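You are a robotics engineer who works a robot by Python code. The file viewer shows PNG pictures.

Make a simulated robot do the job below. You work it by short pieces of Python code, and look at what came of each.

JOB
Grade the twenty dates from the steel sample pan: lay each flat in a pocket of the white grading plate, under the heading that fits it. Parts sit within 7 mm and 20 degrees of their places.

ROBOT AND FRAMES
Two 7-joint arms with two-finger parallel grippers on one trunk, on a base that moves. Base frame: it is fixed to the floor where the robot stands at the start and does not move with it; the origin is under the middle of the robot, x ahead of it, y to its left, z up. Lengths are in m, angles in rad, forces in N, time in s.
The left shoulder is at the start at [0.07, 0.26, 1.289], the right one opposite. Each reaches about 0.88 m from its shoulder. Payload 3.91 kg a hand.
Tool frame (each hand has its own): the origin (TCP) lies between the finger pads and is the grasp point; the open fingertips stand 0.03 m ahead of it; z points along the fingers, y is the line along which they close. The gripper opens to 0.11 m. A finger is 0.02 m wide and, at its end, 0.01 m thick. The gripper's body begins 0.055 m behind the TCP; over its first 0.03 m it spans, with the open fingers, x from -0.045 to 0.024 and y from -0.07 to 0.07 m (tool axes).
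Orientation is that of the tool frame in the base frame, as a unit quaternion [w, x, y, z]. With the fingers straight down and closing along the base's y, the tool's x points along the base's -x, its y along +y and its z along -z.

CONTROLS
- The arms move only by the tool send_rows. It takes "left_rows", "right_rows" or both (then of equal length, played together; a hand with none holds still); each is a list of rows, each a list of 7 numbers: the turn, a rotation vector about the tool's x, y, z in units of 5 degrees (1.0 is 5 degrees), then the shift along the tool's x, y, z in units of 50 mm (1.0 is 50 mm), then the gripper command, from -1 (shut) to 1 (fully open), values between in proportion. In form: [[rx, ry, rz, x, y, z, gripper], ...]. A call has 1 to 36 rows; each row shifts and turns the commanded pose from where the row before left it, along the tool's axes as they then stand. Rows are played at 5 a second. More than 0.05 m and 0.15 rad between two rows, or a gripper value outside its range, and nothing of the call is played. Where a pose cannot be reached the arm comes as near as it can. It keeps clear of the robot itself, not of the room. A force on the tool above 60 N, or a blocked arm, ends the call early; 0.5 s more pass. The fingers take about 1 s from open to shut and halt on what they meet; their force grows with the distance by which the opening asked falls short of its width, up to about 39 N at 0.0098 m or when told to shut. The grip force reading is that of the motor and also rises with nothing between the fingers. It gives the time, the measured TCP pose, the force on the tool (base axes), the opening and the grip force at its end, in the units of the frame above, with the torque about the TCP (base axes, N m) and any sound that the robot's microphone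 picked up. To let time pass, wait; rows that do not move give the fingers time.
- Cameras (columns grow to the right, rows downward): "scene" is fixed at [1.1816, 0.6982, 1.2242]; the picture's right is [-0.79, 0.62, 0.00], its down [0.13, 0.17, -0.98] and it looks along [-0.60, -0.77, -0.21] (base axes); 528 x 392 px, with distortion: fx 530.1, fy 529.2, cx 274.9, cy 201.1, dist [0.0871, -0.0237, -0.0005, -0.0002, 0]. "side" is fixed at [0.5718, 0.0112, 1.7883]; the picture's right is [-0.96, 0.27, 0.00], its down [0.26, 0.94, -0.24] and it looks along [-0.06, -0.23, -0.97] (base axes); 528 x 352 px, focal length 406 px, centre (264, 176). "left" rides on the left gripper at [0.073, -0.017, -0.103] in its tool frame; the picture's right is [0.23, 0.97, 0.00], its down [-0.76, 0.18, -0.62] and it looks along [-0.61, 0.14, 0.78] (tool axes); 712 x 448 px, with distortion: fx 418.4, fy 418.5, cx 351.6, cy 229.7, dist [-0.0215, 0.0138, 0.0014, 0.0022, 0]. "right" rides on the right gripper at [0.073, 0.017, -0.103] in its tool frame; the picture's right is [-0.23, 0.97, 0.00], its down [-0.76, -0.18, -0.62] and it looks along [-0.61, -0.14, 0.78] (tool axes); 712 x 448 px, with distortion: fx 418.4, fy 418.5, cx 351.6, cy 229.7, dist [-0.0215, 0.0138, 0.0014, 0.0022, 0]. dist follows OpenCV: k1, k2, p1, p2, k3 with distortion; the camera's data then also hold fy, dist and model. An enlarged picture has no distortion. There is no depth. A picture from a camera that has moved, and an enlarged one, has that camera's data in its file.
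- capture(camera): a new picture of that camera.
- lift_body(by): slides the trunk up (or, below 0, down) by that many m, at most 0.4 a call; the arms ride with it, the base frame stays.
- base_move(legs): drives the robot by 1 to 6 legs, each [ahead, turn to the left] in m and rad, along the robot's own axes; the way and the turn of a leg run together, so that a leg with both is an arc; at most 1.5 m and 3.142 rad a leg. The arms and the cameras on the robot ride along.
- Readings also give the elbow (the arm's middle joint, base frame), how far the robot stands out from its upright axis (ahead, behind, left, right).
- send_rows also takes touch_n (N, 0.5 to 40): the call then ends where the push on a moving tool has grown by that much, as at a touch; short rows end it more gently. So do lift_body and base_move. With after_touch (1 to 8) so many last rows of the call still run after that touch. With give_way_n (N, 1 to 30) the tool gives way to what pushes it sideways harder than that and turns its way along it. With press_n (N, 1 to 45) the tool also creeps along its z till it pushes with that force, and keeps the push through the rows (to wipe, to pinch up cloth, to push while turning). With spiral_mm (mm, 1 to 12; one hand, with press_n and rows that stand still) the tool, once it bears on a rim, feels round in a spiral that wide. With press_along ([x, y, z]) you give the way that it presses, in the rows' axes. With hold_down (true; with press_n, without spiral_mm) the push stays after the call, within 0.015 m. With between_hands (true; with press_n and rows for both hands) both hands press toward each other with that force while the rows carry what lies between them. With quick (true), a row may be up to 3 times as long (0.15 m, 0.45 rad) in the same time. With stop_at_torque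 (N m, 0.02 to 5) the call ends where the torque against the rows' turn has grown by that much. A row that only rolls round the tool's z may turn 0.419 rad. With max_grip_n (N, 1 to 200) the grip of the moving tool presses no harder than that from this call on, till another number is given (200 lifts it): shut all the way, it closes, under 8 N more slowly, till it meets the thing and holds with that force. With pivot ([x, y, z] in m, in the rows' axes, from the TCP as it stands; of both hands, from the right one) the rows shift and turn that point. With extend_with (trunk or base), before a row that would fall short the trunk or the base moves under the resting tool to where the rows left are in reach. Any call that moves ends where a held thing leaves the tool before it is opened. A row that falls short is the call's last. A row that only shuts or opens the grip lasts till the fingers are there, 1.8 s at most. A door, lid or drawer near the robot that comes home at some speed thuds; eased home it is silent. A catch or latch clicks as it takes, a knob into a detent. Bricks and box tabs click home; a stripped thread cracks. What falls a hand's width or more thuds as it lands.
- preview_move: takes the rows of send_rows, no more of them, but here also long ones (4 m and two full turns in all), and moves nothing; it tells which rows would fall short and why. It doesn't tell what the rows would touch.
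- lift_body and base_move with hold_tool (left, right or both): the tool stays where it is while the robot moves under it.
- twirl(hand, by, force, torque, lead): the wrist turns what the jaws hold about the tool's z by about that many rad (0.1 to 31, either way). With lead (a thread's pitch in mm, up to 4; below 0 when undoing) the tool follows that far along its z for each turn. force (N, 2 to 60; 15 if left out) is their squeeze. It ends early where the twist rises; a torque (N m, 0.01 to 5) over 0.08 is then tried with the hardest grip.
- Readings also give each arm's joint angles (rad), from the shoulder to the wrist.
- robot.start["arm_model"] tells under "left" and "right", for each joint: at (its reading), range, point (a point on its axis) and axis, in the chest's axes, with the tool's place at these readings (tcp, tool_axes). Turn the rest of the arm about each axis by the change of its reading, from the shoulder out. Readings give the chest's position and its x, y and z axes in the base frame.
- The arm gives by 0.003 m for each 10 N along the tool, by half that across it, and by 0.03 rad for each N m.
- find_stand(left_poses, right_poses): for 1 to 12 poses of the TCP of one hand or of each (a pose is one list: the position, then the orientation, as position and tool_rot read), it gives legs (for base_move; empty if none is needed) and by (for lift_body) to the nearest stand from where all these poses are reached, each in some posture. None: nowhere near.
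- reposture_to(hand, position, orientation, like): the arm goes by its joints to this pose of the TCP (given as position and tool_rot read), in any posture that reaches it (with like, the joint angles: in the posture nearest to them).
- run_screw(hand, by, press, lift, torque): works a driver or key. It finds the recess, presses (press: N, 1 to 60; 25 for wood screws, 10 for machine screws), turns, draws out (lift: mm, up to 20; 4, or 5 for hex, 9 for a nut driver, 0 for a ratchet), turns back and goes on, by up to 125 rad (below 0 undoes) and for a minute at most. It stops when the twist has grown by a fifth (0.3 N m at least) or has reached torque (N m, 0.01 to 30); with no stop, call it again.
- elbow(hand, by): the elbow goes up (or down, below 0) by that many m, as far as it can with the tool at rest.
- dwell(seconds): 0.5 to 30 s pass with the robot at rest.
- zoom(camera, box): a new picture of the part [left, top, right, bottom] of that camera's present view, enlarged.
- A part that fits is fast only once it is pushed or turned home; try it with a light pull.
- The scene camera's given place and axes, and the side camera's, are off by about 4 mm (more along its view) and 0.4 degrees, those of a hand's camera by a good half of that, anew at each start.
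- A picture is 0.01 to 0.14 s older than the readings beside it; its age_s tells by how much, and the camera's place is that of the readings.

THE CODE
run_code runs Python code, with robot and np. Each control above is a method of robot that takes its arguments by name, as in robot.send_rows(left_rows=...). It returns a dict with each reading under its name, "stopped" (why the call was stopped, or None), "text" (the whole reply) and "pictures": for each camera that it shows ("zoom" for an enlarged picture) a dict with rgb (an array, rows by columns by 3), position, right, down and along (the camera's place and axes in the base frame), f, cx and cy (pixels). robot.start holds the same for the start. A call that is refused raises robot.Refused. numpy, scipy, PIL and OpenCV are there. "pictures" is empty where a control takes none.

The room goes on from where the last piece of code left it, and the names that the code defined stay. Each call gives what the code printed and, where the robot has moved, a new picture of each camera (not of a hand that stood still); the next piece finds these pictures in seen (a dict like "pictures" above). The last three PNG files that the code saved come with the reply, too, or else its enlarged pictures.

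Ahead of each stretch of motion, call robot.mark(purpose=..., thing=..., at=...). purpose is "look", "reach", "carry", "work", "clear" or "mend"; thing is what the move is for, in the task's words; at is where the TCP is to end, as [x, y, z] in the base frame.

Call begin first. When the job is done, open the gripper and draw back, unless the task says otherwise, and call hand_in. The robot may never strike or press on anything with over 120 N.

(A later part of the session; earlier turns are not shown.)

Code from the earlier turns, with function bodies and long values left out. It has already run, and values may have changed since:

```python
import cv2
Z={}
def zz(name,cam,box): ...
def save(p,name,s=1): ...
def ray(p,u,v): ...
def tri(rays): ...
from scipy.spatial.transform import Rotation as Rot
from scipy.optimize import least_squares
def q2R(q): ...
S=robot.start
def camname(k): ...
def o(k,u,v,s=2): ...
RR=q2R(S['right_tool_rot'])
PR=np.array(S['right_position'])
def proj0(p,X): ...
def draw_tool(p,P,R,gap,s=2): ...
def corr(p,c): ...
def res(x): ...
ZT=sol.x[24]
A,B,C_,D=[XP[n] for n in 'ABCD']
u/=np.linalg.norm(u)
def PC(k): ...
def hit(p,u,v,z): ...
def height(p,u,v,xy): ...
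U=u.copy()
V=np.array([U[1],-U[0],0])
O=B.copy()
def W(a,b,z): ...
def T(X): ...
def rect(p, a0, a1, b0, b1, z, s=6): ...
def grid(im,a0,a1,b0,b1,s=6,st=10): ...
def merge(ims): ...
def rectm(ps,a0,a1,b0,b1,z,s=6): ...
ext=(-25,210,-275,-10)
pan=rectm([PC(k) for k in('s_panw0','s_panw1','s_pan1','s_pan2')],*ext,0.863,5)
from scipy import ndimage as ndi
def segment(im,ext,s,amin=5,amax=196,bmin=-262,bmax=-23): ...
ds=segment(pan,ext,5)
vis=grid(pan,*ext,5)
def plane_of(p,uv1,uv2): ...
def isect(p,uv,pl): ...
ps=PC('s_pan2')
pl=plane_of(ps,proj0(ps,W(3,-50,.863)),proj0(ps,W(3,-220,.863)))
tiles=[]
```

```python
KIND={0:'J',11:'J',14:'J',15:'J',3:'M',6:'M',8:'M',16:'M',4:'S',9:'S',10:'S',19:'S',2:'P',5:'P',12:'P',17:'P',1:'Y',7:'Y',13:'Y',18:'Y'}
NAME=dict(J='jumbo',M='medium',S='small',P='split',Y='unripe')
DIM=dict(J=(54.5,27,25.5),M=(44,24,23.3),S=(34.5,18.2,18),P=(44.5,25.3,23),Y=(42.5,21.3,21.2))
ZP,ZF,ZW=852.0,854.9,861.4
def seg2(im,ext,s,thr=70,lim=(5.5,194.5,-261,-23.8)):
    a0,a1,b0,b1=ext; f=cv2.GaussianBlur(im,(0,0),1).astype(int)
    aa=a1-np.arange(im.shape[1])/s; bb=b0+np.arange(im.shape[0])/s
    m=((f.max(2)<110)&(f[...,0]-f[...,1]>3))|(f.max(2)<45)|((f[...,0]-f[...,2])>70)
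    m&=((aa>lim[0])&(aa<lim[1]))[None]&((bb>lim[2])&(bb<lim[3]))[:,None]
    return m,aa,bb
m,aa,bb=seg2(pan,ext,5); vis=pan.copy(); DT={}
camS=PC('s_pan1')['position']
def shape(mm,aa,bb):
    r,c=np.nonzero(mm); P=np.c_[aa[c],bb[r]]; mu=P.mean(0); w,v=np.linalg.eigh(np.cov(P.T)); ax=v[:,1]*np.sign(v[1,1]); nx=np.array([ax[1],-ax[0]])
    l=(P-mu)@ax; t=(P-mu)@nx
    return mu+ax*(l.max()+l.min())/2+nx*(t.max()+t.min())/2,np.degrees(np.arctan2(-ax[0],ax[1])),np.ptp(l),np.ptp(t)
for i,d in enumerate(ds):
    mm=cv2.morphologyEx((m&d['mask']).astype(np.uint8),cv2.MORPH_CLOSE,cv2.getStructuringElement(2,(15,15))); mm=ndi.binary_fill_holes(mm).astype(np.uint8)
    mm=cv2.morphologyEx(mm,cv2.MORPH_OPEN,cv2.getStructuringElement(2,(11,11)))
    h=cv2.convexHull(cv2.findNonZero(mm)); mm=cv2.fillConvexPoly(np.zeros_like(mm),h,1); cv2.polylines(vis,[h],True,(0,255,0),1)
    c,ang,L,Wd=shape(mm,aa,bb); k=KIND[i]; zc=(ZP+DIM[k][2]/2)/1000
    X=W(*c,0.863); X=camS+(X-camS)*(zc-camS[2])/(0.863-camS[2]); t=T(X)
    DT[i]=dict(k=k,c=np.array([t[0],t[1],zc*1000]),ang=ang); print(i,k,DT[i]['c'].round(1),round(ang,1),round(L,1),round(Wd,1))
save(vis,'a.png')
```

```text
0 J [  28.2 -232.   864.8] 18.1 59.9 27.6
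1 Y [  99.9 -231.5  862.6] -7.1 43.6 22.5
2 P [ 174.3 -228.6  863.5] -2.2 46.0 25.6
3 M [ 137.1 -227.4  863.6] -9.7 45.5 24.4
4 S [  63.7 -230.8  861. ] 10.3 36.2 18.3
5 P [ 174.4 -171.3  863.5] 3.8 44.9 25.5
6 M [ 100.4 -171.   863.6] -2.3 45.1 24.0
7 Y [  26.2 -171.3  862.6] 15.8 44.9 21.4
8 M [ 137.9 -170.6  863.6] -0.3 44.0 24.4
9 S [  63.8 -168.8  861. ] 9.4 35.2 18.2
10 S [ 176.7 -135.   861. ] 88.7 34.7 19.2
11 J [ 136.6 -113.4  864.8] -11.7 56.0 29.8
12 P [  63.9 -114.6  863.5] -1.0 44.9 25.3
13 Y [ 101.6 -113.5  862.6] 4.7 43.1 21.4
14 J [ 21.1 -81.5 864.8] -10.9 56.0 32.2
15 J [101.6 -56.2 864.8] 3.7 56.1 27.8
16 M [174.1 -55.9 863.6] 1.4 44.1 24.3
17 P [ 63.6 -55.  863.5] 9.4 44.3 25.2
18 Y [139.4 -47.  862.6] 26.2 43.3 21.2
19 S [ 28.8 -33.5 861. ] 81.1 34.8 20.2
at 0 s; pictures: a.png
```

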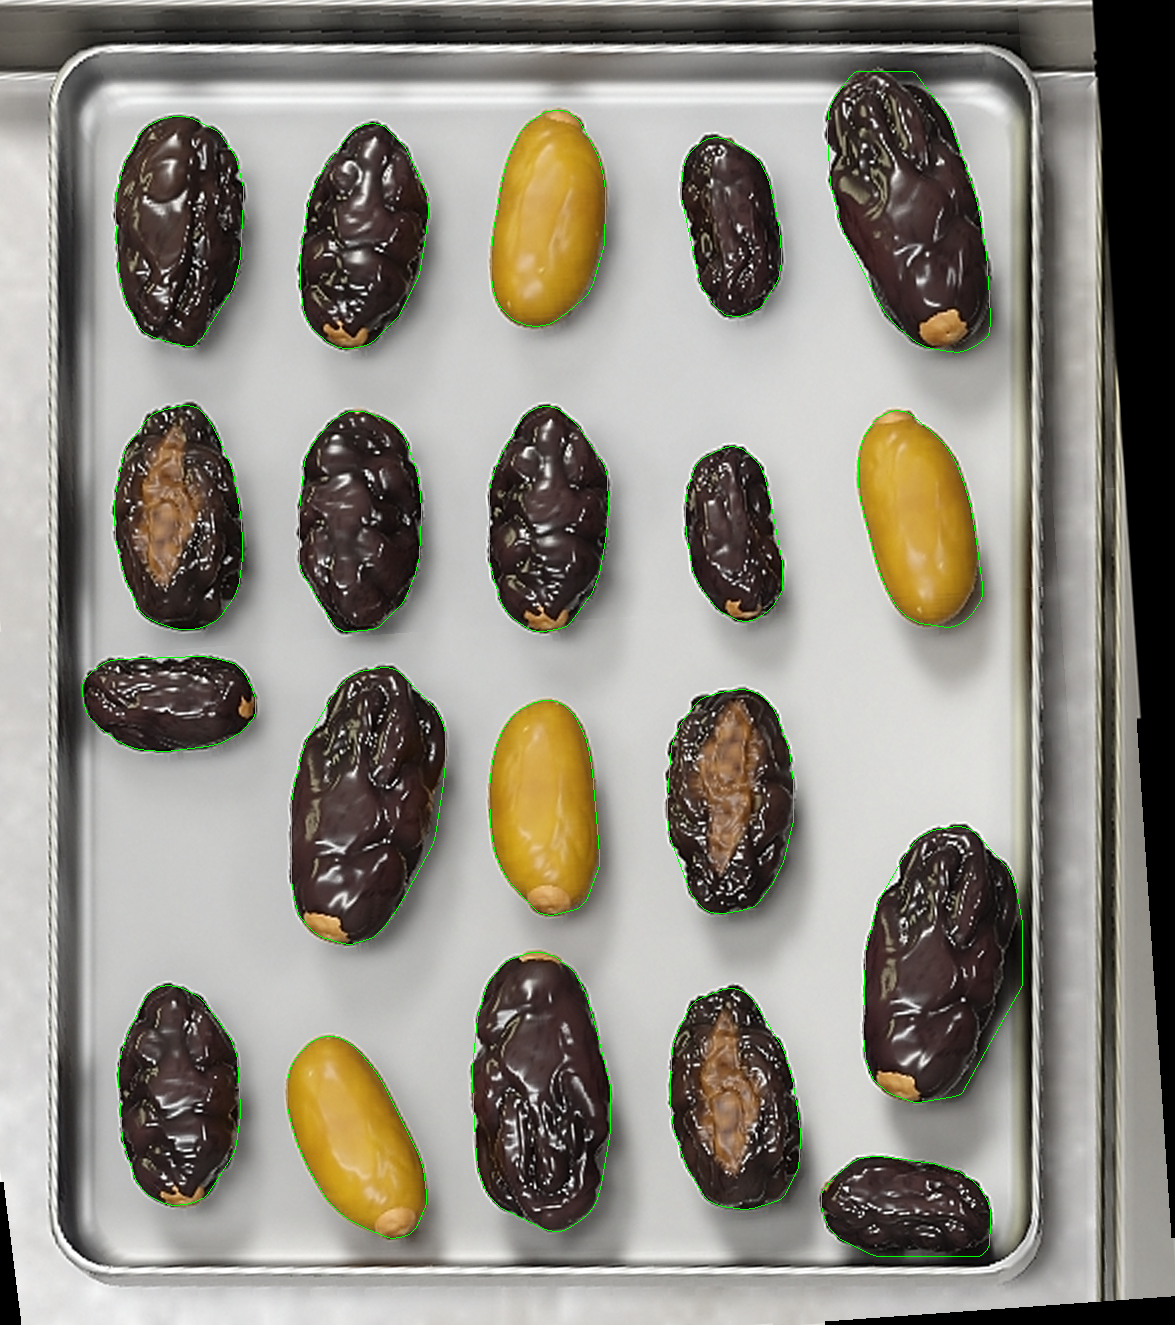

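```python
from scipy.spatial import cKDTree
DT[0].update(c=np.array([28.4,-232.2,864.8]),ang=16); DT[14].update(c=np.array([22.6,-81.8,864.8]),ang=-11); DT[19].update(c=np.array([28.9,-34.8,861.]),ang=-96); DT[10]['ang']=-91.3
DIM['J']=(54.5,27.8,25.5)
def Rt(ang,th):
    t=np.radians(th); M=np.array([[0,-1,0],[-np.cos(t),0,np.sin(t)],[-np.sin(t),0,-np.cos(t)]]).T
    return Rot.from_euler('z',ang,degrees=True).as_matrix()@M
def datepts(k,c,ang):
    L,w,h=DIM[k]; s=np.sin(np.linspace(-np.pi/2,np.pi/2,41)); r=(1-np.abs(s)**2.6).clip(0)**(1/2.3); ph=np.linspace(0,2*np.pi,60,endpoint=False)
    P=np.stack([np.outer(r,np.cos(ph))*w/2,np.outer(s,np.ones(60))*L/2,np.outer(r,np.sin(ph))*h/2],-1).reshape(-1,3)
    return Rot.from_euler('z',ang,degrees=True).apply(P)+c
def seg(p,q,n=None):
    p,q=np.array(p,float),np.array(q,float); return np.linspace(p,q,int(np.linalg.norm(q-p))+2)
rim=[]
for ins in (0,2):
    a0,a1,b0,b1=2+ins,199.8-ins,-265+ins,-19.6-ins
    rim+=[seg((a0,b0,866),(a0,b1,866)),seg((a1,b0,866),(a1,b1,866)),seg((a0,b0,866),(a1,b0,866)),seg((a0,b1,866),(a1,b1,866))]
rim+=[seg((-11.5,-270,872),(-11.5,260,872)),seg((-11.5,-269,872),(220,-269,872))]
rim=np.vstack(rim)
def fclear(P,G,R,gap,e):
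    # distance of points to both fingers (tool axes, mm); the tips stand e beyond G
    q=(P-G)@R; out=[]
    for sy in(-1,1):
        d=np.stack([np.abs(q[:,0])-10,np.abs(q[:,1]-sy*(gap/2+5))-5,q[:,2]-e],1)
        out.append((np.linalg.norm(d.clip(0),axis=1)+d.max(1).clip(None,0)).min())
    return out
def lowest(G,R,gap,e): return min((G+R@np.array([0,sy*(gap/2+10),e]))[2] for sy in(-1,1))
def pickclear(i,left,th,e=3,extra=6,dang=0,sh=0):
    d=DT[i]; R=Rt(d['ang']+dang,th); G=d['c']+R[:,1]*sh
    P=np.vstack([rim]+[datepts(DT[j]['k'],DT[j]['c'],DT[j]['ang']) for j in left if j!=i and np.linalg.norm(DT[j]['c']-G)<70])
    g=DIM[d['k']][1]
    return min(min(fclear(P,G,R,g+extra,e)),min(fclear(P,G,R,g,e)),lowest(G,R,g+extra,e)-ZP)
left=set(DT)
for i in sorted(DT):
    print(i,DT[i]['k'],'all ',[round(pickclear(i,left,th),1) .item() for th in range(-24,31,6)],' alone',[round(pickclear(i,[],th),1).item() for th in range(-24,31,6)])
PB=dict(Y=(25,44,24),P=(74,48,25.6),S=(119.5,37,20.2),M=(164,46,24),J=(218,56,28)); PA=[17,48,79,110]
def platepts(k):
    b,l,w=PB[k]; a=np.arange(0,150.1,.5); a=a[np.min(np.abs(a[:,None]-np.array(PA)),1)>=w/2-.01]
    AA,BB=np.meshgrid(a,np.arange(b-15,b+15.1,5)); return np.c_[AA.ravel(),BB.ravel(),np.full(AA.size,ZW)]
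def placelift(k,n,th,e=3,extra=3,marg=0.5,da=0):
    c=np.array([PA[n]+da,PB[k][0],ZF+DIM[k][2]/2]); R=Rt(0,th)
    P=np.vstack([rim,platepts(k)]+([datepts(k,c-[31+da,0,0],0)] if n else []))
    P=P[np.linalg.norm(P-c,axis=1)<45]
    for h in np.arange(0,20,.25):
        if min(fclear(P,c+[0,0,h],R,DIM[k][1]+extra,e))>=marg: return h.item()
for k in PB:
    for n in (0,1,3): print(k,n,[placelift(k,n,th) for th in range(0,28,3)])
```

```text
0 J all  [-5.0, -4.5, -4.0, -3.5, -3.2, -1.8, -1.6, -2.1, -2.9, -4.0]  alone [-5.0, -4.5, -4.0, -3.5, -3.2, -1.8, 0.5, 1.6, -0.9, -3.2]
1 Y all  [-1.8, 0.4, 0.7, 0.6, 0.7, 0.4, -0.3, -1.4, -2.8, -4.6]  alone [-1.8, 0.4, 2.7, 5.1, 7.6, 5.1, 2.7, 0.4, -1.8, -3.8]
2 P all  [-4.2, -2.8, -1.8, -2.3, -2.4, -2.8, -3.4, -4.2, -5.0, -4.9]  alone [-1.7, 0.7, -0.6, -2.3, -2.4, -2.8, -3.4, -4.2, -5.0, -4.9]
3 M all  [-2.1, -1.0, -0.5, -1.2, -1.2, -1.4, -1.8, -2.7, -3.8, -5.0]  alone [-1.3, 1.1, 3.5, 6.1, 8.6, 6.1, 3.5, 1.1, -1.3, -3.4]
4 S all  [-5.0, -4.2, -3.0, -2.1, -1.5, -1.3, -1.2, -0.8, -2.7, -4.6]  alone [-2.7, -0.7, 1.5, 3.7, 6.0, 3.7, 1.5, -0.7, -2.7, -4.6]
5 P all  [-4.5, -3.2, -2.3, -2.5, -2.7, -3.1, -3.6, -4.5, -5.0, -5.0]  alone [-1.7, 0.7, -0.7, -2.5, -2.7, -3.1, -3.6, -4.5, -5.0, -5.0]
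6 M all  [-1.3, 0.7, 0.6, 0.3, 0.4, 0.2, -0.4, -1.4, -2.8, -4.5]  alone [-1.3, 1.1, 3.5, 6.1, 8.6, 6.1, 3.5, 1.1, -1.3, -3.4]
7 Y all  [-4.9, -4.2, -3.5, -2.9, -2.6, -2.4, -1.9, 0.0, -1.8, -3.8]  alone [-4.9, -4.2, -3.5, -2.9, -2.6, -2.4, -1.9, 0.0, -1.8, -3.8]
8 M all  [-2.7, -1.3, -0.5, -1.3, -1.3, -1.5, -2.0, -2.9, -4.2, -5.0]  alone [-1.3, 1.1, 3.5, 6.1, 8.6, 6.1, 3.5, 1.1, -1.3, -3.4]
9 S all  [-2.7, -0.7, 1.1, 1.3, 1.2, 0.7, -0.1, -1.0, -2.7, -4.6]  alone [-2.7, -0.7, 1.5, 3.7, 6.0, 3.7, 1.5, -0.7, -2.7, -4.6]
10 S all  [-3.9, -5.0, -5.0, -5.0, -5.0, -5.0, -5.0, -5.0, -5.0, -5.0]  alone [-2.7, -0.7, 1.5, 3.7, 6.0, 3.7, 1.5, -0.7, -2.7, -4.6]
11 J all  [-5.0, -4.1, -3.7, -3.3, -3.1, -2.4, -1.5, -0.0, -0.9, -3.3]  alone [-0.9, 1.6, 4.2, 7.0, 9.8, 7.0, 4.2, 1.6, -0.9, -3.3]
12 P all  [-1.7, 0.7, 1.4, 0.9, 1.0, 0.9, 0.4, -0.5, -1.8, -3.9]  alone [-1.7, 0.7, 3.2, 5.8, 8.5, 5.8, 3.2, 0.7, -1.7, -3.9]
13 Y all  [-2.4, -2.5, -2.9, -3.4, -3.8, -4.2, -4.9, -5.0, -5.0, -5.0]  alone [-1.8, 0.4, 2.7, 5.1, 7.6, 5.1, 2.7, 0.4, -1.8, -3.8]
14 J all  [-5.0, -5.0, -4.9, -5.0, -4.2, -2.4, -0.6, 1.1, -0.9, -3.2]  alone [-5.0, -5.0, -4.9, -5.0, -4.2, -2.4, -0.6, 1.1, -0.9, -3.2]
15 J all  [-4.6, -3.4, -2.6, -2.1, -2.0, -1.5, -1.0, -1.4, -2.4, -3.6]  alone [-0.9, 1.6, 4.2, 7.0, 9.8, 7.0, 4.2, 1.6, -0.9, -3.3]
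16 M all  [-5.0, -5.0, -5.0, -4.6, -4.2, -3.4, -2.5, -3.3, -4.4, -4.5]  alone [-1.3, 1.1, -0.4, -1.3, -1.4, -1.8, -2.4, -3.3, -4.4, -4.5]
17 P all  [-1.8, -0.5, -1.8, -2.0, -2.2, -2.5, -3.2, -4.1, -5.0, -5.0]  alone [-1.7, 0.7, 3.2, 5.8, 8.5, 5.8, 3.2, 0.7, -1.7, -3.9]
18 Y all  [-3.4, -2.5, -1.3, -1.6, -1.6, -1.7, -1.7, -2.6, -3.1, -3.9]  alone [-1.8, 0.4, 2.7, 5.1, 6.0, 5.1, 2.7, 0.4, -1.8, -3.8]
19 S all  [-3.4, -4.4, -5.0, -4.9, -4.7, -5.0, -5.0, -4.6, -5.0, -5.0]  alone [-3.4, -4.4, -5.0, -4.9, -4.7, -5.0, -5.0, -3.8, -2.7, -4.6]
Y 0 [0.0, 0.5, 1.5, 2.5, 3.75, 4.75, 6.0, 7.0, 8.25, 9.25]
Y 1 [9.75, 8.75, 7.5, 6.25, 5.25, 4.75, 6.0, 7.0, 8.25, 9.25]
Y 3 [9.75, 8.75, 7.5, 6.25, 5.25, 5.25, 6.25, 7.25, 8.25, 9.25]
P 0 [0.0, 0.0, 0.5, 1.5, 2.5, 3.5, 4.75, 5.75, 7.0, 8.25]
P 1 [13.0, 12.0, 11.0, 9.5, 8.25, 6.75, 5.5, 5.75, 7.0, 8.25]
P 3 [13.0, 12.0, 11.0, 9.5, 8.25, 6.75, 6.0, 7.0, 8.25, 9.25]
S 0 [1.0, 2.25, 3.25, 4.25, 5.25, 6.25, 7.25, 8.25, 9.25, 10.25]
S 1 [1.0, 2.25, 3.25, 4.25, 5.25, 6.25, 7.25, 8.25, 9.25, 10.25]
S 3 [1.0, 2.25, 3.25, 4.25, 5.25, 6.25, 7.25, 8.25, 9.25, 10.25]
M 0 [0.0, 0.0, 0.5, 1.5, 2.5, 3.75, 4.75, 6.0, 7.25, 8.5]
M 1 [12.75, 11.75, 10.5, 9.25, 8.0, 6.5, 5.0, 6.0, 7.25, 8.5]
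M 3 [12.75, 11.75, 10.5, 9.25, 8.0, 6.5, 5.5, 6.75, 7.75, 8.75]
J 0 [0.0, 0.0, 0.0, 0.0, 1.0, 2.0, 3.0, 4.25, 5.25, 6.5]
J 1 [15.25, 14.0, 12.75, 11.25, 10.0, 8.5, 7.25, 5.75, 5.25, 6.5]
J 3 [15.25, 14.0, 12.75, 11.25, 10.0, 8.5, 7.25, 6.25, 7.5, 8.5]
at 0 s; pictures: none, as the robot has not moved
```

```python
MB=np.stack([V,U,[0,0,1]],1)
def pose(G,ang,th,e=3):
    R=MB@Rt(ang,th); return W(G[0],G[1],G[2]/1000)-R[:,2]*(30-e)/1000,R
def R2q(R): x,y,z,w=Rot.from_matrix(R).as_quat(); return [w,x,y,z]
tests=[pose([110,218,874],0,21),pose([17,218,870],0,0),pose([17,164,872],0,-18),pose([17,25,872],0,-18),pose(DT[0]['c'],16,18),pose(DT[2]['c'],-2,-18),pose(DT[1]['c'],-7,-12),pose(DT[19]['c'],-96,24),pose(DT[10]['c'],-91,0),pose(DT[18]['c'],26,-12),pose(DT[11]['c'],-12,18),pose(DT[17]['c']+[0,0,50],9,-18)]
print(robot.find_stand(right_poses=[[float(x) for x in list(p)+R2q(R)] for p,R in tests])['text'])
AM=S['arm_model']['right']
def fk(q,am=AM):
    R=np.eye(3);t=np.zeros(3);pts=[]
    for i in range(7):
        p=np.array(am['point'][i]);pts.append(R@p+t);Ri=Rot.from_rotvec(np.array(am['axis'][i])/np.linalg.norm(am['axis'][i])*(q[i]-am['at'][i])).as_matrix()
        t=R@(p-Ri@p)+t;R=R@Ri
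    return R@np.array(am['tcp'])+t,R@np.array(am['tool_axes']).T,np.array(pts)
rng=np.array(AM['range']);mid=rng.mean(1);hw=np.ptp(rng,axis=1)/2
def ik(p,R,q0):
    f=lambda q:np.r_[(fk(q)[0]-p)*100,Rot.from_matrix(fk(q)[1]@R.T).as_rotvec()*20,((q-mid)/hw)**4*.3]
    s=least_squares(f,q0,bounds=(rng[:,0],rng[:,1]),max_nfev=80);return s.x,np.linalg.norm(s.fun[:6])
for (d,h,dz) in [(0.08,30,0),(0.10,20,0),(0.08,30,-0.08)]:
    h=np.radians(h);bp=np.array([d*np.sin(h)/h,d*(1-np.cos(h))/h,1.2886+dz]);Rb=Rot.from_euler('z',h).as_matrix();print(d,h,dz,'left hand',bp+Rb@[.315,-.029,-.127],'right',bp+Rb@AM['tcp'])
    for p,R in tests:
        q,e=ik(Rb.T@(p-bp),Rb.T@R,np.array(AM['at']));print(q.round(2),round(e,3),'margin',(hw-abs(q-mid)).min().round(2),'elbow',(bp+Rb@fk(q)[2][3]).round(2))
```

```text
legs: [[0.0, 0.464], [0.1677, 0.0], [0.0, -0.202]]
by: 0.0
0.08 0.5235987755982988 0 left hand [0.3637 0.1529 1.1616] right [ 0.6778 -0.175   1.1752]
[-1.15  2.57  0.28  1.68 -0.25  0.45  1.99] 7.021 margin 0.0 elbow [ 0.63 -0.19  1.39]
[-1.15  2.57  0.46  2.03 -0.46 -0.04  2.1 ] 7.166 margin 0.0 elbow [ 0.63 -0.18  1.4 ]
[-1.15  2.57  0.43  2.22 -0.59 -0.37  2.17] 7.307 margin 0.0 elbow [ 0.63 -0.18  1.39]
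[-1.15  2.57  0.08  2.4  -0.4  -0.65  2.1 ] 3.812 margin 0.0 elbow [ 0.63 -0.19  1.39]
[-0.11  1.77 -0.85  2.01 -0.81  0.08  0.87] 0.001 margin 0.5 elbow [ 0.48 -0.48  1.34]
[ 0.14  1.8  -1.16  1.97 -0.38 -0.39  1.04] 0.0 margin 0.54 elbow [ 0.46 -0.49  1.35]
[ 0.11  1.83 -1.23  2.13 -0.38 -0.44  1.18] 0.001 margin 0.38 elbow [ 0.46 -0.49  1.36]
[ 0.2   1.61 -1.09  2.27 -0.34 -0.39  2.81] 0.008 margin 0.19 elbow [ 0.47 -0.49  1.28]
[-0.87  1.78  0.11  1.79 -0.79 -0.01  2.77] 0.012 margin 0.23 elbow [ 0.52 -0.45  1.32]
[-1.03  2.04  0.05  2.07 -0.44 -0.38  1.04] 0.008 margin 0.13 elbow [ 0.58 -0.38  1.35]
[-0.99  1.98 -0.01  1.7  -0.54  0.42  1.48] 0.009 margin 0.16 elbow [ 0.56 -0.4   1.35]
[-0.98  2.14  0.04  2.46 -0.63 -0.77  1.69] 0.016 margin 0.06 elbow [ 0.59 -0.35  1.38]
0.1 0.3490658503988659 0 left hand [0.4039 0.0978 1.1616] right [ 0.6563 -0.2797  1.1752]
[-1.15  2.57  0.48  1.78 -0.33  0.35  1.93] 12.156 margin 0.0 elbow [ 0.61 -0.28  1.4 ]
[-1.15  2.57  0.59  2.08 -0.45 -0.04  2.  ] 12.574 margin 0.0 elbow [ 0.61 -0.28  1.4 ]
[-1.15  2.57  0.55  2.22 -0.54 -0.33  2.  ] 11.609 margin 0.0 elbow [ 0.61 -0.28  1.4 ]
[-1.15  2.57  0.29  2.37 -0.49 -0.55  2.  ] 6.149 margin 0.0 elbow [ 0.61 -0.28  1.39]
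[-0.95  1.93 -0.    2.04 -0.76  0.08  0.98] 0.009 margin 0.2 elbow [ 0.49 -0.49  1.34]
[ 0.23  1.57 -0.83  1.98 -0.84 -0.49  1.01] 0.001 margin 0.54 elbow [ 0.41 -0.55  1.27]
[-0.    1.63 -0.71  2.15 -0.85 -0.51  1.24] 0.001 margin 0.36 elbow [ 0.4  -0.55  1.29]
[ 0.29  1.33 -0.82  2.26 -0.83 -0.45  2.9 ] 0.011 margin 0.1 elbow [ 0.43 -0.53  1.19]
[-1.15  2.13  0.25  1.8  -0.59  0.03  2.93] 0.012 margin 0.0 elbow [ 0.55 -0.43  1.35]
[-1.15  2.48  0.01  2.05 -0.19 -0.33  1.21] 0.492 margin 0.0 elbow [ 0.6  -0.32  1.38]
[-1.15  2.33 -0.02  1.72 -0.25  0.45  1.67] 0.333 margin 0.0 elbow [ 0.58 -0.37  1.37]
[-1.15  2.43  0.27  2.43 -0.67 -0.73  1.85] 0.026 margin 0.0 elbow [ 0.6  -0.33  1.38]
0.08 0.5235987755982988 -0.08 left hand [0.3637 0.1529 1.0816] right [ 0.6778 -0.175   1.0952]
[-1.15  2.57  0.45  1.55 -0.51  0.67  1.91] 2.189 margin 0.0 elbow [ 0.63 -0.18  1.32]
[-1.15  2.57  0.72  2.02 -0.79  0.06  2.19] 2.531 margin 0.0 elbow [ 0.63 -0.18  1.32]
[-1.15  2.57  0.73  2.28 -1.   -0.29  2.39] 3.287 margin 0.0 elbow [ 0.63 -0.18  1.32]
[-1.09  2.57  0.34  2.51 -0.86 -0.56  2.45] 1.421 margin 0.0 elbow [ 0.63 -0.19  1.33]
[ 0.03  1.98 -0.92  2.15 -0.82  0.19  0.92] 0.001 margin 0.36 elbow [ 0.46 -0.47  1.34]
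[ 0.5   1.94 -1.25  2.09 -0.65 -0.31  1.07] 0.001 margin 0.42 elbow [ 0.41 -0.51  1.31]
[ 0.49  2.   -1.31  2.27 -0.67 -0.34  1.24] 0.003 margin 0.25 elbow [ 0.4  -0.51  1.33]
[-1.15  1.3   0.86  2.43 -1.   -0.27  3.  ] 0.521 margin 0.0 elbow [ 0.4  -0.52  1.16]
[-0.25  1.79 -0.25  1.89 -1.03  0.05  2.79] 0.006 margin 0.21 elbow [ 0.49 -0.47  1.27]
[-0.6   1.92  0.01  2.19 -0.8  -0.28  1.09] 0.003 margin 0.32 elbow [ 0.53 -0.43  1.3 ]
[-0.56  1.93 -0.14  1.8  -0.84  0.46  1.43] 0.002 margin 0.59 elbow [ 0.53 -0.43  1.3 ]
[-0.71  2.56 -0.47  2.51 -0.08 -0.52  1.57] 1.375 margin 0.0 elbow [ 0.57 -0.25  1.43]
at 0 s; pictures: scene, side
```

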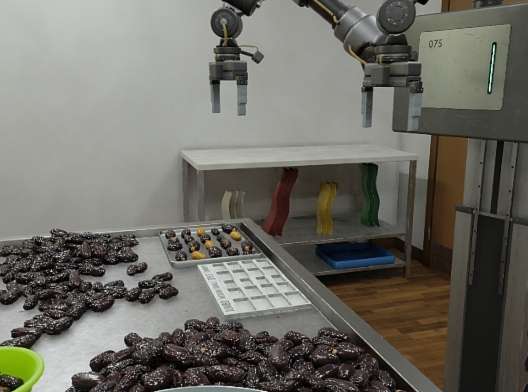

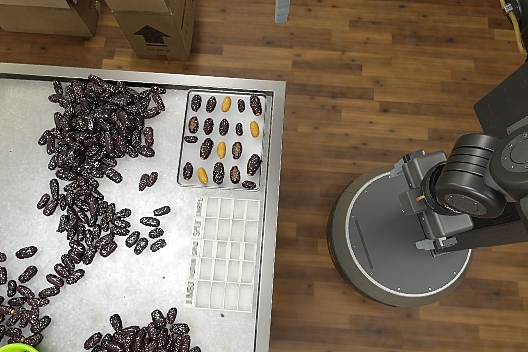

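```python
def ik2(p,R,q0):
    def f(q):
        a,b,_=fk(q); return np.r_[(a-p)*100,Rot.from_matrix(b@R.T).as_rotvec()*20,((q-mid)/hw)**3*.3]
    s=least_squares(f,q0,bounds=(rng[:,0],rng[:,1]),max_nfev=100);return s.x,np.linalg.norm(s.fun[:6])
for (d,h,dz) in [(0.08,30,0),(0.10,30,-0.10)]:
    h=np.radians(h);bp=np.array([d*np.sin(h)/h,d*(1-np.cos(h))/h,1.2886+dz]);Rb=Rot.from_euler('z',h).as_matrix();print(d,h,dz,'left hand',bp+Rb@[.315,-.029,-.127],'right',bp+Rb@AM['tcp'])
    for p,R in tests:
        q,e=ik2(Rb.T@(p-bp),Rb.T@R,np.array([1.3,.8,-1.5,1.8,-.5,0,1.5]));print(q.round(2),round(e,3),'margin',(hw-abs(q-mid)).min().round(2),'elbow',(bp+Rb@fk(q)[2][3]).round(2))
```

```text
0.08 0.5235987755982988 0 left hand [0.3637 0.1529 1.1616] right [ 0.6778 -0.175   1.1752]
[ 1.52  0.6  -2.07  1.17 -1.1   0.52  1.48] 0.003 margin 0.36 elbow [ 0.65 -0.17  1.26]
[ 1.55  0.58 -2.03  1.81 -1.12 -0.12  2.07] 0.003 margin 0.35 elbow [ 0.65 -0.16  1.27]
[ 1.63  0.46 -2.27  2.1  -1.21 -0.48  2.49] 0.008 margin 0.26 elbow [ 0.64 -0.12  1.29]
[ 1.6   0.73 -2.42  2.41 -1.23 -0.77  2.53] 0.019 margin 0.1 elbow [ 0.64 -0.23  1.28]
[-0.08  1.77 -0.87  2.01 -0.82  0.07  0.87] 0.001 margin 0.5 elbow [ 0.48 -0.48  1.34]
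[ 0.15  1.8  -1.17  1.97 -0.39 -0.39  1.03] 0.001 margin 0.54 elbow [ 0.46 -0.49  1.35]
[ 0.12  1.83 -1.23  2.13 -0.38 -0.44  1.18] 0.002 margin 0.38 elbow [ 0.46 -0.49  1.36]
[ 0.15  1.61 -1.05  2.27 -0.33 -0.39  2.81] 0.007 margin 0.19 elbow [ 0.47 -0.49  1.28]
[ 0.75  1.51 -1.22  1.75 -1.12 -0.12  2.65] 0.006 margin 0.35 elbow [ 0.49 -0.47  1.26]
[ 0.91  1.44 -1.4   2.04 -1.04 -0.45  0.9 ] 0.004 margin 0.43 elbow [ 0.51 -0.46  1.24]
[ 1.19  1.44 -1.67  1.61 -1.2   0.23  1.22] 0.005 margin 0.27 elbow [ 0.52 -0.45  1.26]
[ 1.56  1.35 -2.07  2.48 -1.32 -0.71  1.81] 0.02 margin 0.03 elbow [ 0.54 -0.43  1.27]
0.1 0.5235987755982988 -0.1 left hand [0.3828 0.158  1.0616] right [ 0.6969 -0.1699  1.0752]
[ 1.78  0.69 -2.13  1.46 -1.14  0.57  1.64] 0.003 margin 0.33 elbow [ 0.66 -0.2   1.24]
[ 1.84  0.59 -2.1   2.04 -1.14  0.03  2.26] 0.003 margin 0.33 elbow [ 0.66 -0.17  1.26]
[ 1.95  0.41 -2.33  2.35 -1.18 -0.28  2.68] 0.011 margin 0.16 elbow [ 0.64 -0.11  1.3 ]
[ 2.03  0.72 -2.57  2.51 -1.09 -0.38  2.47] 3.747 margin 0.0 elbow [ 0.64 -0.23  1.3 ]
[ 0.13  2.04 -1.01  2.22 -0.8   0.2   0.91] 0.003 margin 0.3 elbow [ 0.46 -0.47  1.34]
[ 0.52  2.02 -1.28  2.16 -0.63 -0.3   1.07] 0.002 margin 0.36 elbow [ 0.41 -0.5   1.31]
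[ 0.47  2.08 -1.33  2.33 -0.61 -0.32  1.22] 0.005 margin 0.19 elbow [ 0.4  -0.5   1.33]
[-0.25  2.03 -0.81  2.5  -0.03 -0.33  2.92] 0.012 margin 0.01 elbow [ 0.51 -0.44  1.33]
[-0.08  1.87 -0.46  1.98 -0.96  0.07  2.83] 0.006 margin 0.17 elbow [ 0.5  -0.46  1.29]
[ 1.22  1.55 -1.37  2.27 -1.36 -0.29  1.11] 0.014 margin 0.1 elbow [ 0.51 -0.47  1.18]
[-0.36  1.95 -0.31  1.88 -0.86  0.46  1.44] 0.002 margin 0.61 elbow [ 0.53 -0.44  1.3 ]
[-0.6   2.57 -0.54  2.51 -0.08 -0.39  1.53] 3.121 margin 0.0 elbow [ 0.57 -0.26  1.43]
at 0 s; pictures: none, as the robot has not moved
```

```python
tests2=tests+[pose([17,25,915],0,-18),pose([110,218,915],0,21)]
for (d,h,dz) in [(0.0,30,0),(0.03,25,0.05),(0.06,20,0.08),(0.08,20,0.10),(0.08,25,0.10),(0.1,12,0.08),(0.06,20,0),(0.14,1,0.05)]:
    h=np.radians(h);bp=np.array([d*np.sin(h)/h,d*(1-np.cos(h))/h,1.2886+dz]);Rb=Rot.from_euler('z',h).as_matrix();out=[]
    for p,R in tests2:
        q,e=ik2(Rb.T@(p-bp),Rb.T@R,np.array([1.3,.8,-1.5,1.8,-.5,0,1.5]));mg=hw-abs(q-mid);out.append('%.2f/%d%s'%(mg.min(),mg.argmin()+1,'!' if e>.1 else ''))
        if p is tests2[0][0]: q0=q
    print(d,round(h,2),dz,'left',(bp+Rb@[.315,-.029,-.127]).round(2),' '.join(out),q0.round(2))
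```

```text
0.0 0.52 0 left [0.29 0.13 1.16] 0.03/3 0.35/5 0.28/5 0.25/5 0.21/5 0.74/4 0.55/4 0.15/7 0.29/5 0.41/5 0.27/5 0.21/5 0.22/5 0.08/3 [ 1.49  0.29 -2.53  0.57 -0.89  1.08  1.42]
0.03 0.44 0.05 left [0.33 0.11 1.21] 0.00/3 0.36/5 0.29/5 0.28/5 0.31/5 0.73/5 0.61/4 0.30/7 0.35/5 0.48/5 0.35/5 0.31/5 0.26/5 0.11/3 [ 1.39  0.17 -2.56  0.51 -0.76  1.07  1.51]
0.06 0.35 0.08 left [0.36 0.09 1.24] 0.00/3! 0.36/5 0.29/5 0.29/5 0.35/5 0.72/5 0.64/4 0.39/7 0.37/5 0.51/5 0.39/5 0.34/5 0.27/5 0.11/3 [ 1.31  0.05 -2.57  0.42 -0.77  1.06  1.5 ]
0.08 0.35 0.1 left [0.38 0.09 1.26] 0.10/3 0.37/5 0.28/5 0.28/5 0.40/5 0.80/5 0.65/4 0.48/7 0.40/5 0.55/5 0.41/5 0.37/5 0.26/5 0.27/3 [ 1.3   0.08 -2.47  0.51 -0.81  0.94  1.46]
0.08 0.44 0.1 left [0.38 0.12 1.26] 0.40/3 0.38/5 0.28/5 0.28/5 0.47/5 0.79/4 0.62/4 0.51/7 0.44/5 0.60/5 0.43/5 0.33/4 0.25/5 0.38/5 [ 1.3   0.27 -2.17  0.64 -1.03  0.69  1.29]
0.1 0.21 0.08 left [0.41 0.05 1.24] 0.00/3! 0.35/5 0.27/5 0.27/5 0.33/5 0.63/5 0.55/5 0.36/7 0.35/5 0.48/5 0.38/5 0.32/5 0.27/5 0.11/3 [ 1.32 -0.11 -2.57  0.43 -0.79  1.03  1.51]
0.06 0.35 0 left [0.36 0.09 1.16] 0.20/3 0.36/5 0.28/5 0.26/5 0.18/5 0.52/5 0.45/5 0.10/7 0.29/5 0.39/5 0.30/5 0.20/4 0.20/4 0.24/3 [ 1.51  0.15 -2.36  0.68 -1.03  0.91  1.38]
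0.14 0.02 0.05 left [ 0.46 -0.02  1.21] 0.00/3! 0.25/2 0.23/5 0.26/5 0.30/5 0.48/5 0.40/5 0.17/7 0.31/7 0.42/5 0.37/5 0.31/5 0.27/5 0.00/3 [ 1.37 -0.32 -2.57  0.47 -0.83  1.02  1.53]
at 0 s; pictures: none, as the robot has not moved
```

```python
robot.mark(purpose='reach',thing='dates in the steel sample pan',at=[0.66,-0.22,1.175])
r=robot.base_move(legs=[[0.075,0.45]]); print(r['text'])
```

```text
clock: 2.1
left_position: [0.3696, 0.1274, 1.1619]
left_tool_rot: [-0.002, -0.221, 0.975, 0.0]
left_force: [1.0, 0.4, -0.6]
left_torque: [-0.04, -0.01, -0.02]
left_finger_gap: 0.1102
left_grip_force: 0.0
left_joint angles: [2.44, -0.141, -1.92, 2.15, -0.696, 0.476, -2.358]
left_elbow: [0.2851, 0.3147, 1.5642]
right_position: [0.6579, -0.2247, 1.1748]
right_tool_rot: [0.0, -0.22, 0.975, 0.0]
right_force: [-0.2, -0.9, 0.4]
right_torque: [-0.03, 0.03, 0.03]
right_finger_gap: 0.1099
right_grip_force: 0.0
right_joint angles: [-0.382, 2.332, 0.229, 2.004, -1.014, 0.515, 2.395]
right_elbow: [0.4768, -0.3782, 1.5267]
trunk travel left (down, up): [-0.799, 0.141]
robot x, y, heading: [0.0733, 0.0176, 0.445]
stands out: [0.479, 0.284, 0.325, 0.612]
chest position: [0.0742, 0.0184, 1.29]
chest axes: [[0.9024, 0.431, -0.0011], [-0.431, 0.9024, -0.0004], [0.0009, 0.0008, 1.0]]
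at 2 s; pictures: scene, right, left, side
```

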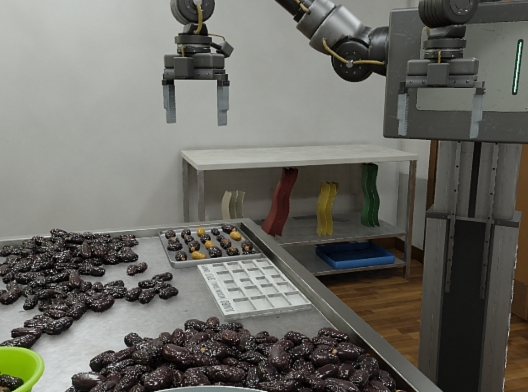

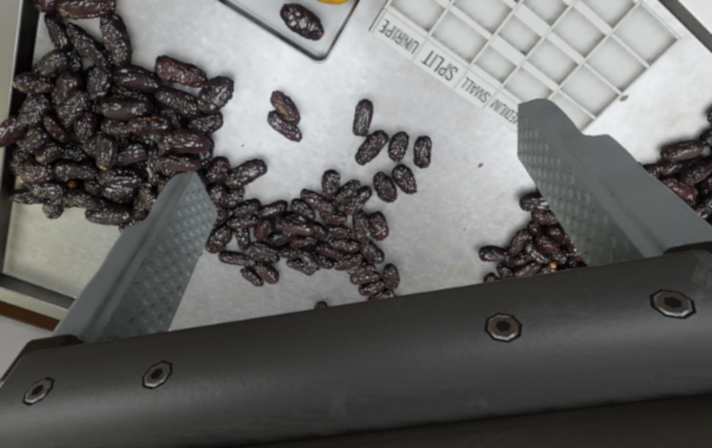

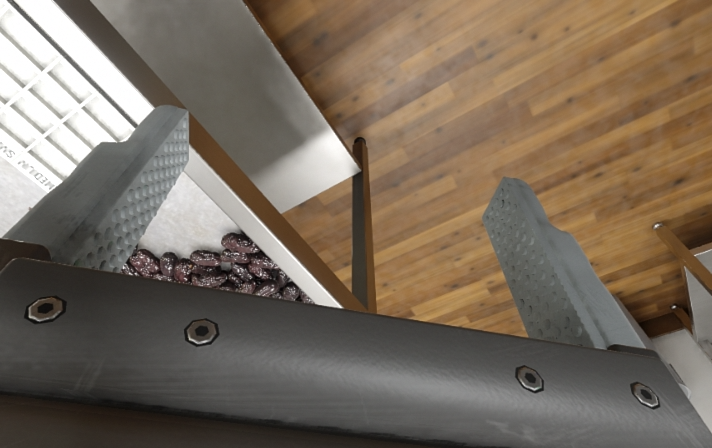

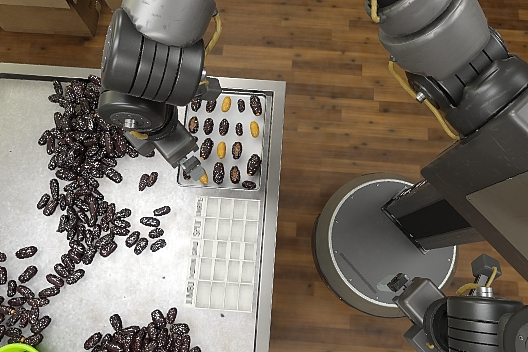

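```python
last=r
P1=np.array(r['right_position']);R1=q2R(r['right_tool_rot'])
def plate_lines():
    L=[[(0,0),(150.2,0),(150.2,248.4),(0,248.4)]]
    for k,(b,l,w) in PB.items():
        for a in PA: L.append([(a-w/2,b-l/2),(a+w/2,b-l/2),(a+w/2,b+l/2),(a-w/2,b+l/2)])
    return [np.array([W(a,b,ZW/1000) for a,b in l]) for l in L]
def overlay(p,P=None,R=None,gap=None,s=2,plate=True):
    im=draw_tool(p,P,R,gap,s) if P is not None else cv2.resize(p['rgb'],None,fx=s,fy=s,interpolation=cv2.INTER_CUBIC).copy()
    if plate:
        for l in plate_lines(): cv2.polylines(im,[np.round(proj0(p,l)*s*16).astype(np.int32)],True,(0,90,255),1,cv2.LINE_AA,4)
    return im
zz('r_b1','right',[360,0,690,150]); save(overlay(PC('r_b1'),P1,R1,.11),'a.png')
zz('sc_b1','scene',[150,65,240,132]); save(overlay(PC('sc_b1'),P1,R1,.11),'b.png')
print(R1.T@(Z['r_b1']['position']-P1),RR.T@(Z['r_pl']['position']-PR))
CMD=[P1.copy(),R1.copy()]
def g2c(mm): return float(np.clip(mm/55-1,-1,1))
def torows(path,start=None):
    p,R=start or CMD; rows=[]
    for pn,Rn,g in path:
        rows.append([float(x) for x in np.r_[Rot.from_matrix(R.T@Rn).as_rotvec(degrees=True)/5,R.T@(pn-p)/.05,g]]); p,R=pn,Rn
    return rows
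seq=[pose(DT[9]['c']+[0,0,50],9,0),pose(DT[9]['c'],9,0),pose(DT[9]['c']+[0,0,50],9,0),pose([110,119,910],0,0),pose([110,218,910],0,21),pose([110,218,874],0,21),pose([17,164,872],0,-18),pose([17,25,915],0,-18),pose(DT[2]['c'],0,-18),pose(DT[19]['c'],-96,24),pose(DT[0]['c'],16,18)]
print(robot.preview_move(right_rows=torows([(p,R,0) for p,R in seq]))['text'])
```

```text
[ 0.0725  0.0181 -0.1034] [ 0.0737  0.0164 -0.1034]
every row is in reach
at 2 s; pictures: scene, side, a.png, b.png
```

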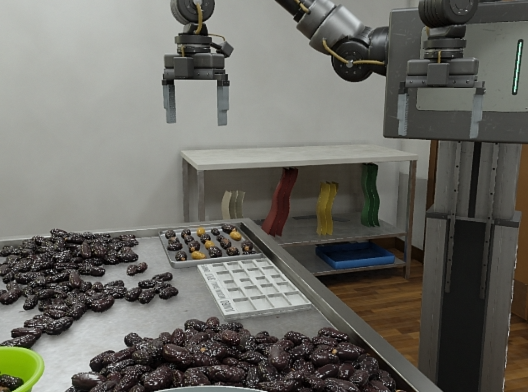

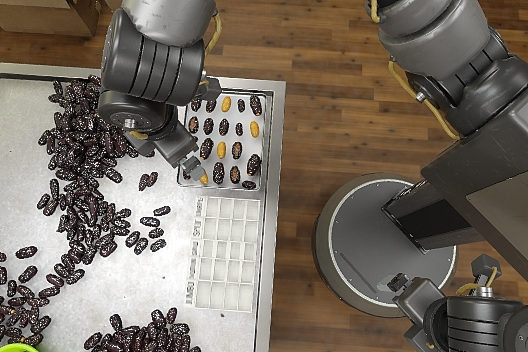

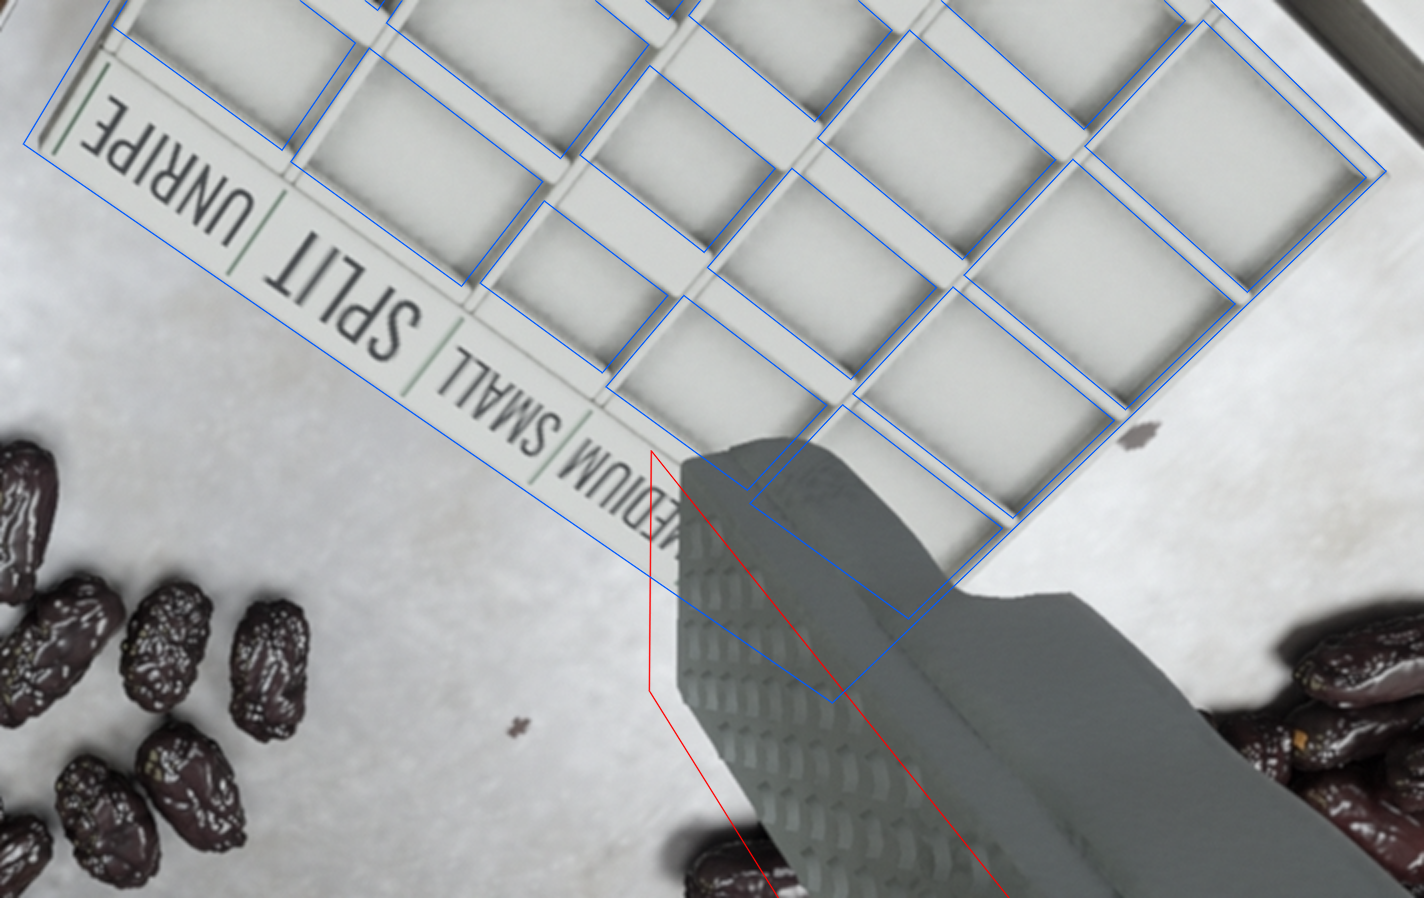

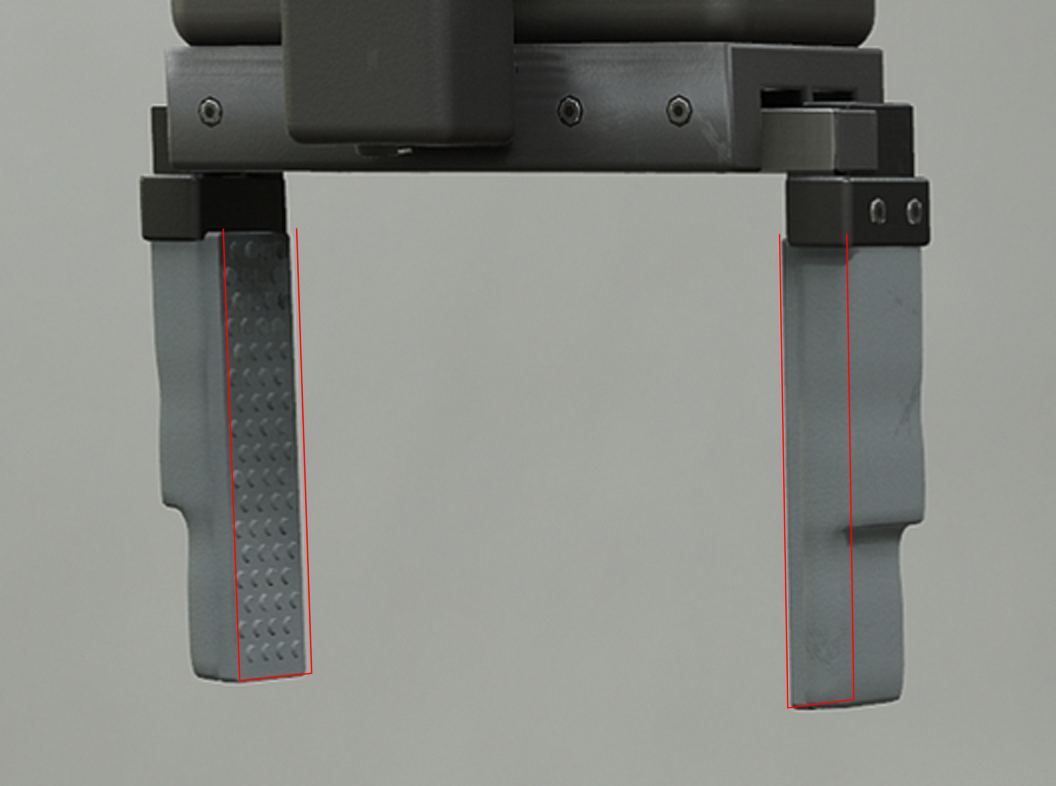

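```python
p0=PC('r_f1'); HC=(RR.T@(p0['position']-PR),RR.T@np.stack([p0['right'],p0['down'],p0['along']],1))
def handcam(p,P,R):
    q=dict(p); q['position']=P+R@HC[0]; q['right'],q['down'],q['along']=(R@HC[1]).T; return q
def ss(x): x=np.clip(x,0,1); return (1-np.cos(np.pi*x))/2
def trap(x,r=.3):
    x=np.clip(x,0,1); v=1/(1-r)
    return v*x*x/(2*r) if x<r else (1-v*(1-x)**2/(2*r) if x>1-r else v*(x-r/2))
TIP=np.array([0,0,.027])
def arc(A,Bp,g0,g1,h0=.05,h1=.05,n1=4,n3=6,vmax=.042):
    (pa,Ra),(pb,Rb)=A,Bp; ga=pa+Ra@TIP; gb=pb+Rb@TIP; ua=-Ra[:,2]*h0; ub=-Rb[:,2]*h1
    rv=Rot.from_matrix(Ra.T@Rb).as_rotvec(); s2=(n1*.55 if h0 else 0)
    for n2 in range(3,30):
        N=int(np.ceil(s2+n2+n3*.65)); path=[]
        for i in range(1,N+1):
            s=trap((i-s2)/n2); R=Ra@Rot.from_rotvec(rv*s).as_matrix()
            x=np.clip((i-(N-n3))/n3,0,1)
            g=ga+ua*ss(i/n1)+(gb+ub-ga-ua)*s-ub*ss(x)
            path.append((g-R@TIP,R,g1 if i>s2 else g0))
        rows=np.array(torows(path,A))
        if np.linalg.norm(rows[:,3:6],axis=1).max()*.05<=vmax and np.radians(np.linalg.norm(rows[:,:3],axis=1).max()*5)<=.145: return path
    raise ValueError('no path')
LOG=[]
def play(path,**kw):
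    global last
    r=robot.send_rows(right_rows=torows(path),**kw); last=r
    P=np.array(r['right_position']);R=q2R(r['right_tool_rot'])
    if r['stopped']:
        print(r['text']); CMD[:]=[P,R]; raise RuntimeError('stopped: %s'%r['stopped'])
    CMD[:]=[path[-1][0],path[-1][1]]
    dp=MB.T@(P-CMD[0])*1000; dr=MB.T@Rot.from_matrix(R@CMD[1].T).as_rotvec(degrees=True); LOG.append((CMD[0],CMD[1],P,R))
    print('t %.1f rows %d err'%(r['clock'],len(path)),dp.round(1),dr.round(2),'F',r['right_force'],'gap %.1f'%(r['right_finger_gap']*1000),'grip',r['right_grip_force'],{k:v for k,v in r.items() if k not in S and k!='pictures'})
    return r
def look(name='a.png',half=.05):
    # enlarged views of the fingertips from the scene camera and the hand camera, with the commanded pads drawn in
    P,R=CMD; gap=last['right_finger_gap']; c=proj0(S['pictures']['scene'],P+R@TIP)
    a=zz('sc_t','scene',[int(c[0]-44),int(c[1]-36),int(c[0]+44),int(c[1]+29)]); b=zz('r_t','right',[200,50,520,250])
    return a,b
d=DT[9]; tgt=pose(d['c']+[0,0,22],d['ang'],0)
robot.mark(purpose='reach',thing='small date',at=[float(x) for x in pose(d['c'],d['ang'],0)[0]])
path=arc(CMD,tgt,1,g2c(24),h0=0,h1=.03,n3=4); r=play(path); print(r['text'])
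look(); save(overlay(PC('sc_t'),*CMD,last['right_finger_gap']),'a.png'); save(overlay(handcam(Z['r_t'],*CMD),*CMD,last['right_finger_gap']),'b.png')
```

```text
t 5.2 rows 13 err [ 0.1 -3.1  1.4] [0.22 0.14 0.09] F [-0.6, 1.2, -0.3] gap 23.6 grip 0.1 {"right joints allow a turn about the tool's z of": [1.745, -4.189]}
clock: 5.2
left_position: [0.3698, 0.1259, 1.1617]
left_tool_rot: [-0.001, -0.221, 0.975, 0.0]
left_force: [0.2, -0.2, 0.5]
left_torque: [0.02, -0.02, 0.02]
left_finger_gap: 0.1102
left_grip_force: 0.1
left_joint angles: [2.435, -0.145, -1.922, 2.152, -0.695, 0.468, -2.358]
left_elbow: [0.285, 0.3122, 1.567]
right_position: [0.5357, -0.3403, 0.9114]
right_tool_rot: [0.001, -0.642, 0.767, 0.002]
right_force: [-0.6, 1.2, -0.3]
right_torque: [0.01, 0.03, 0.01]
right_finger_gap: 0.0236
right_grip_force: 0.1
right_joint angles: [-0.459, 1.716, -0.223, 2.173, -0.911, -0.251, 1.154]
right_elbow: [0.452, -0.5033, 1.3235]
right joints allow a turn about the tool's z of: [1.745, -4.189]
trunk travel left (down, up): [-0.799, 0.141]
robot x, y, heading: [0.0732, 0.0175, 0.445]
stands out: [0.395, 0.284, 0.324, 0.71]
chest position: [0.0721, 0.0158, 1.292]
chest axes: [[0.9024, 0.4308, 0.0], [-0.4308, 0.9024, 0.0002], [0.0, -0.0002, 1.0]]
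at 5 s; pictures: scene, right, side, a.png, b.png
```

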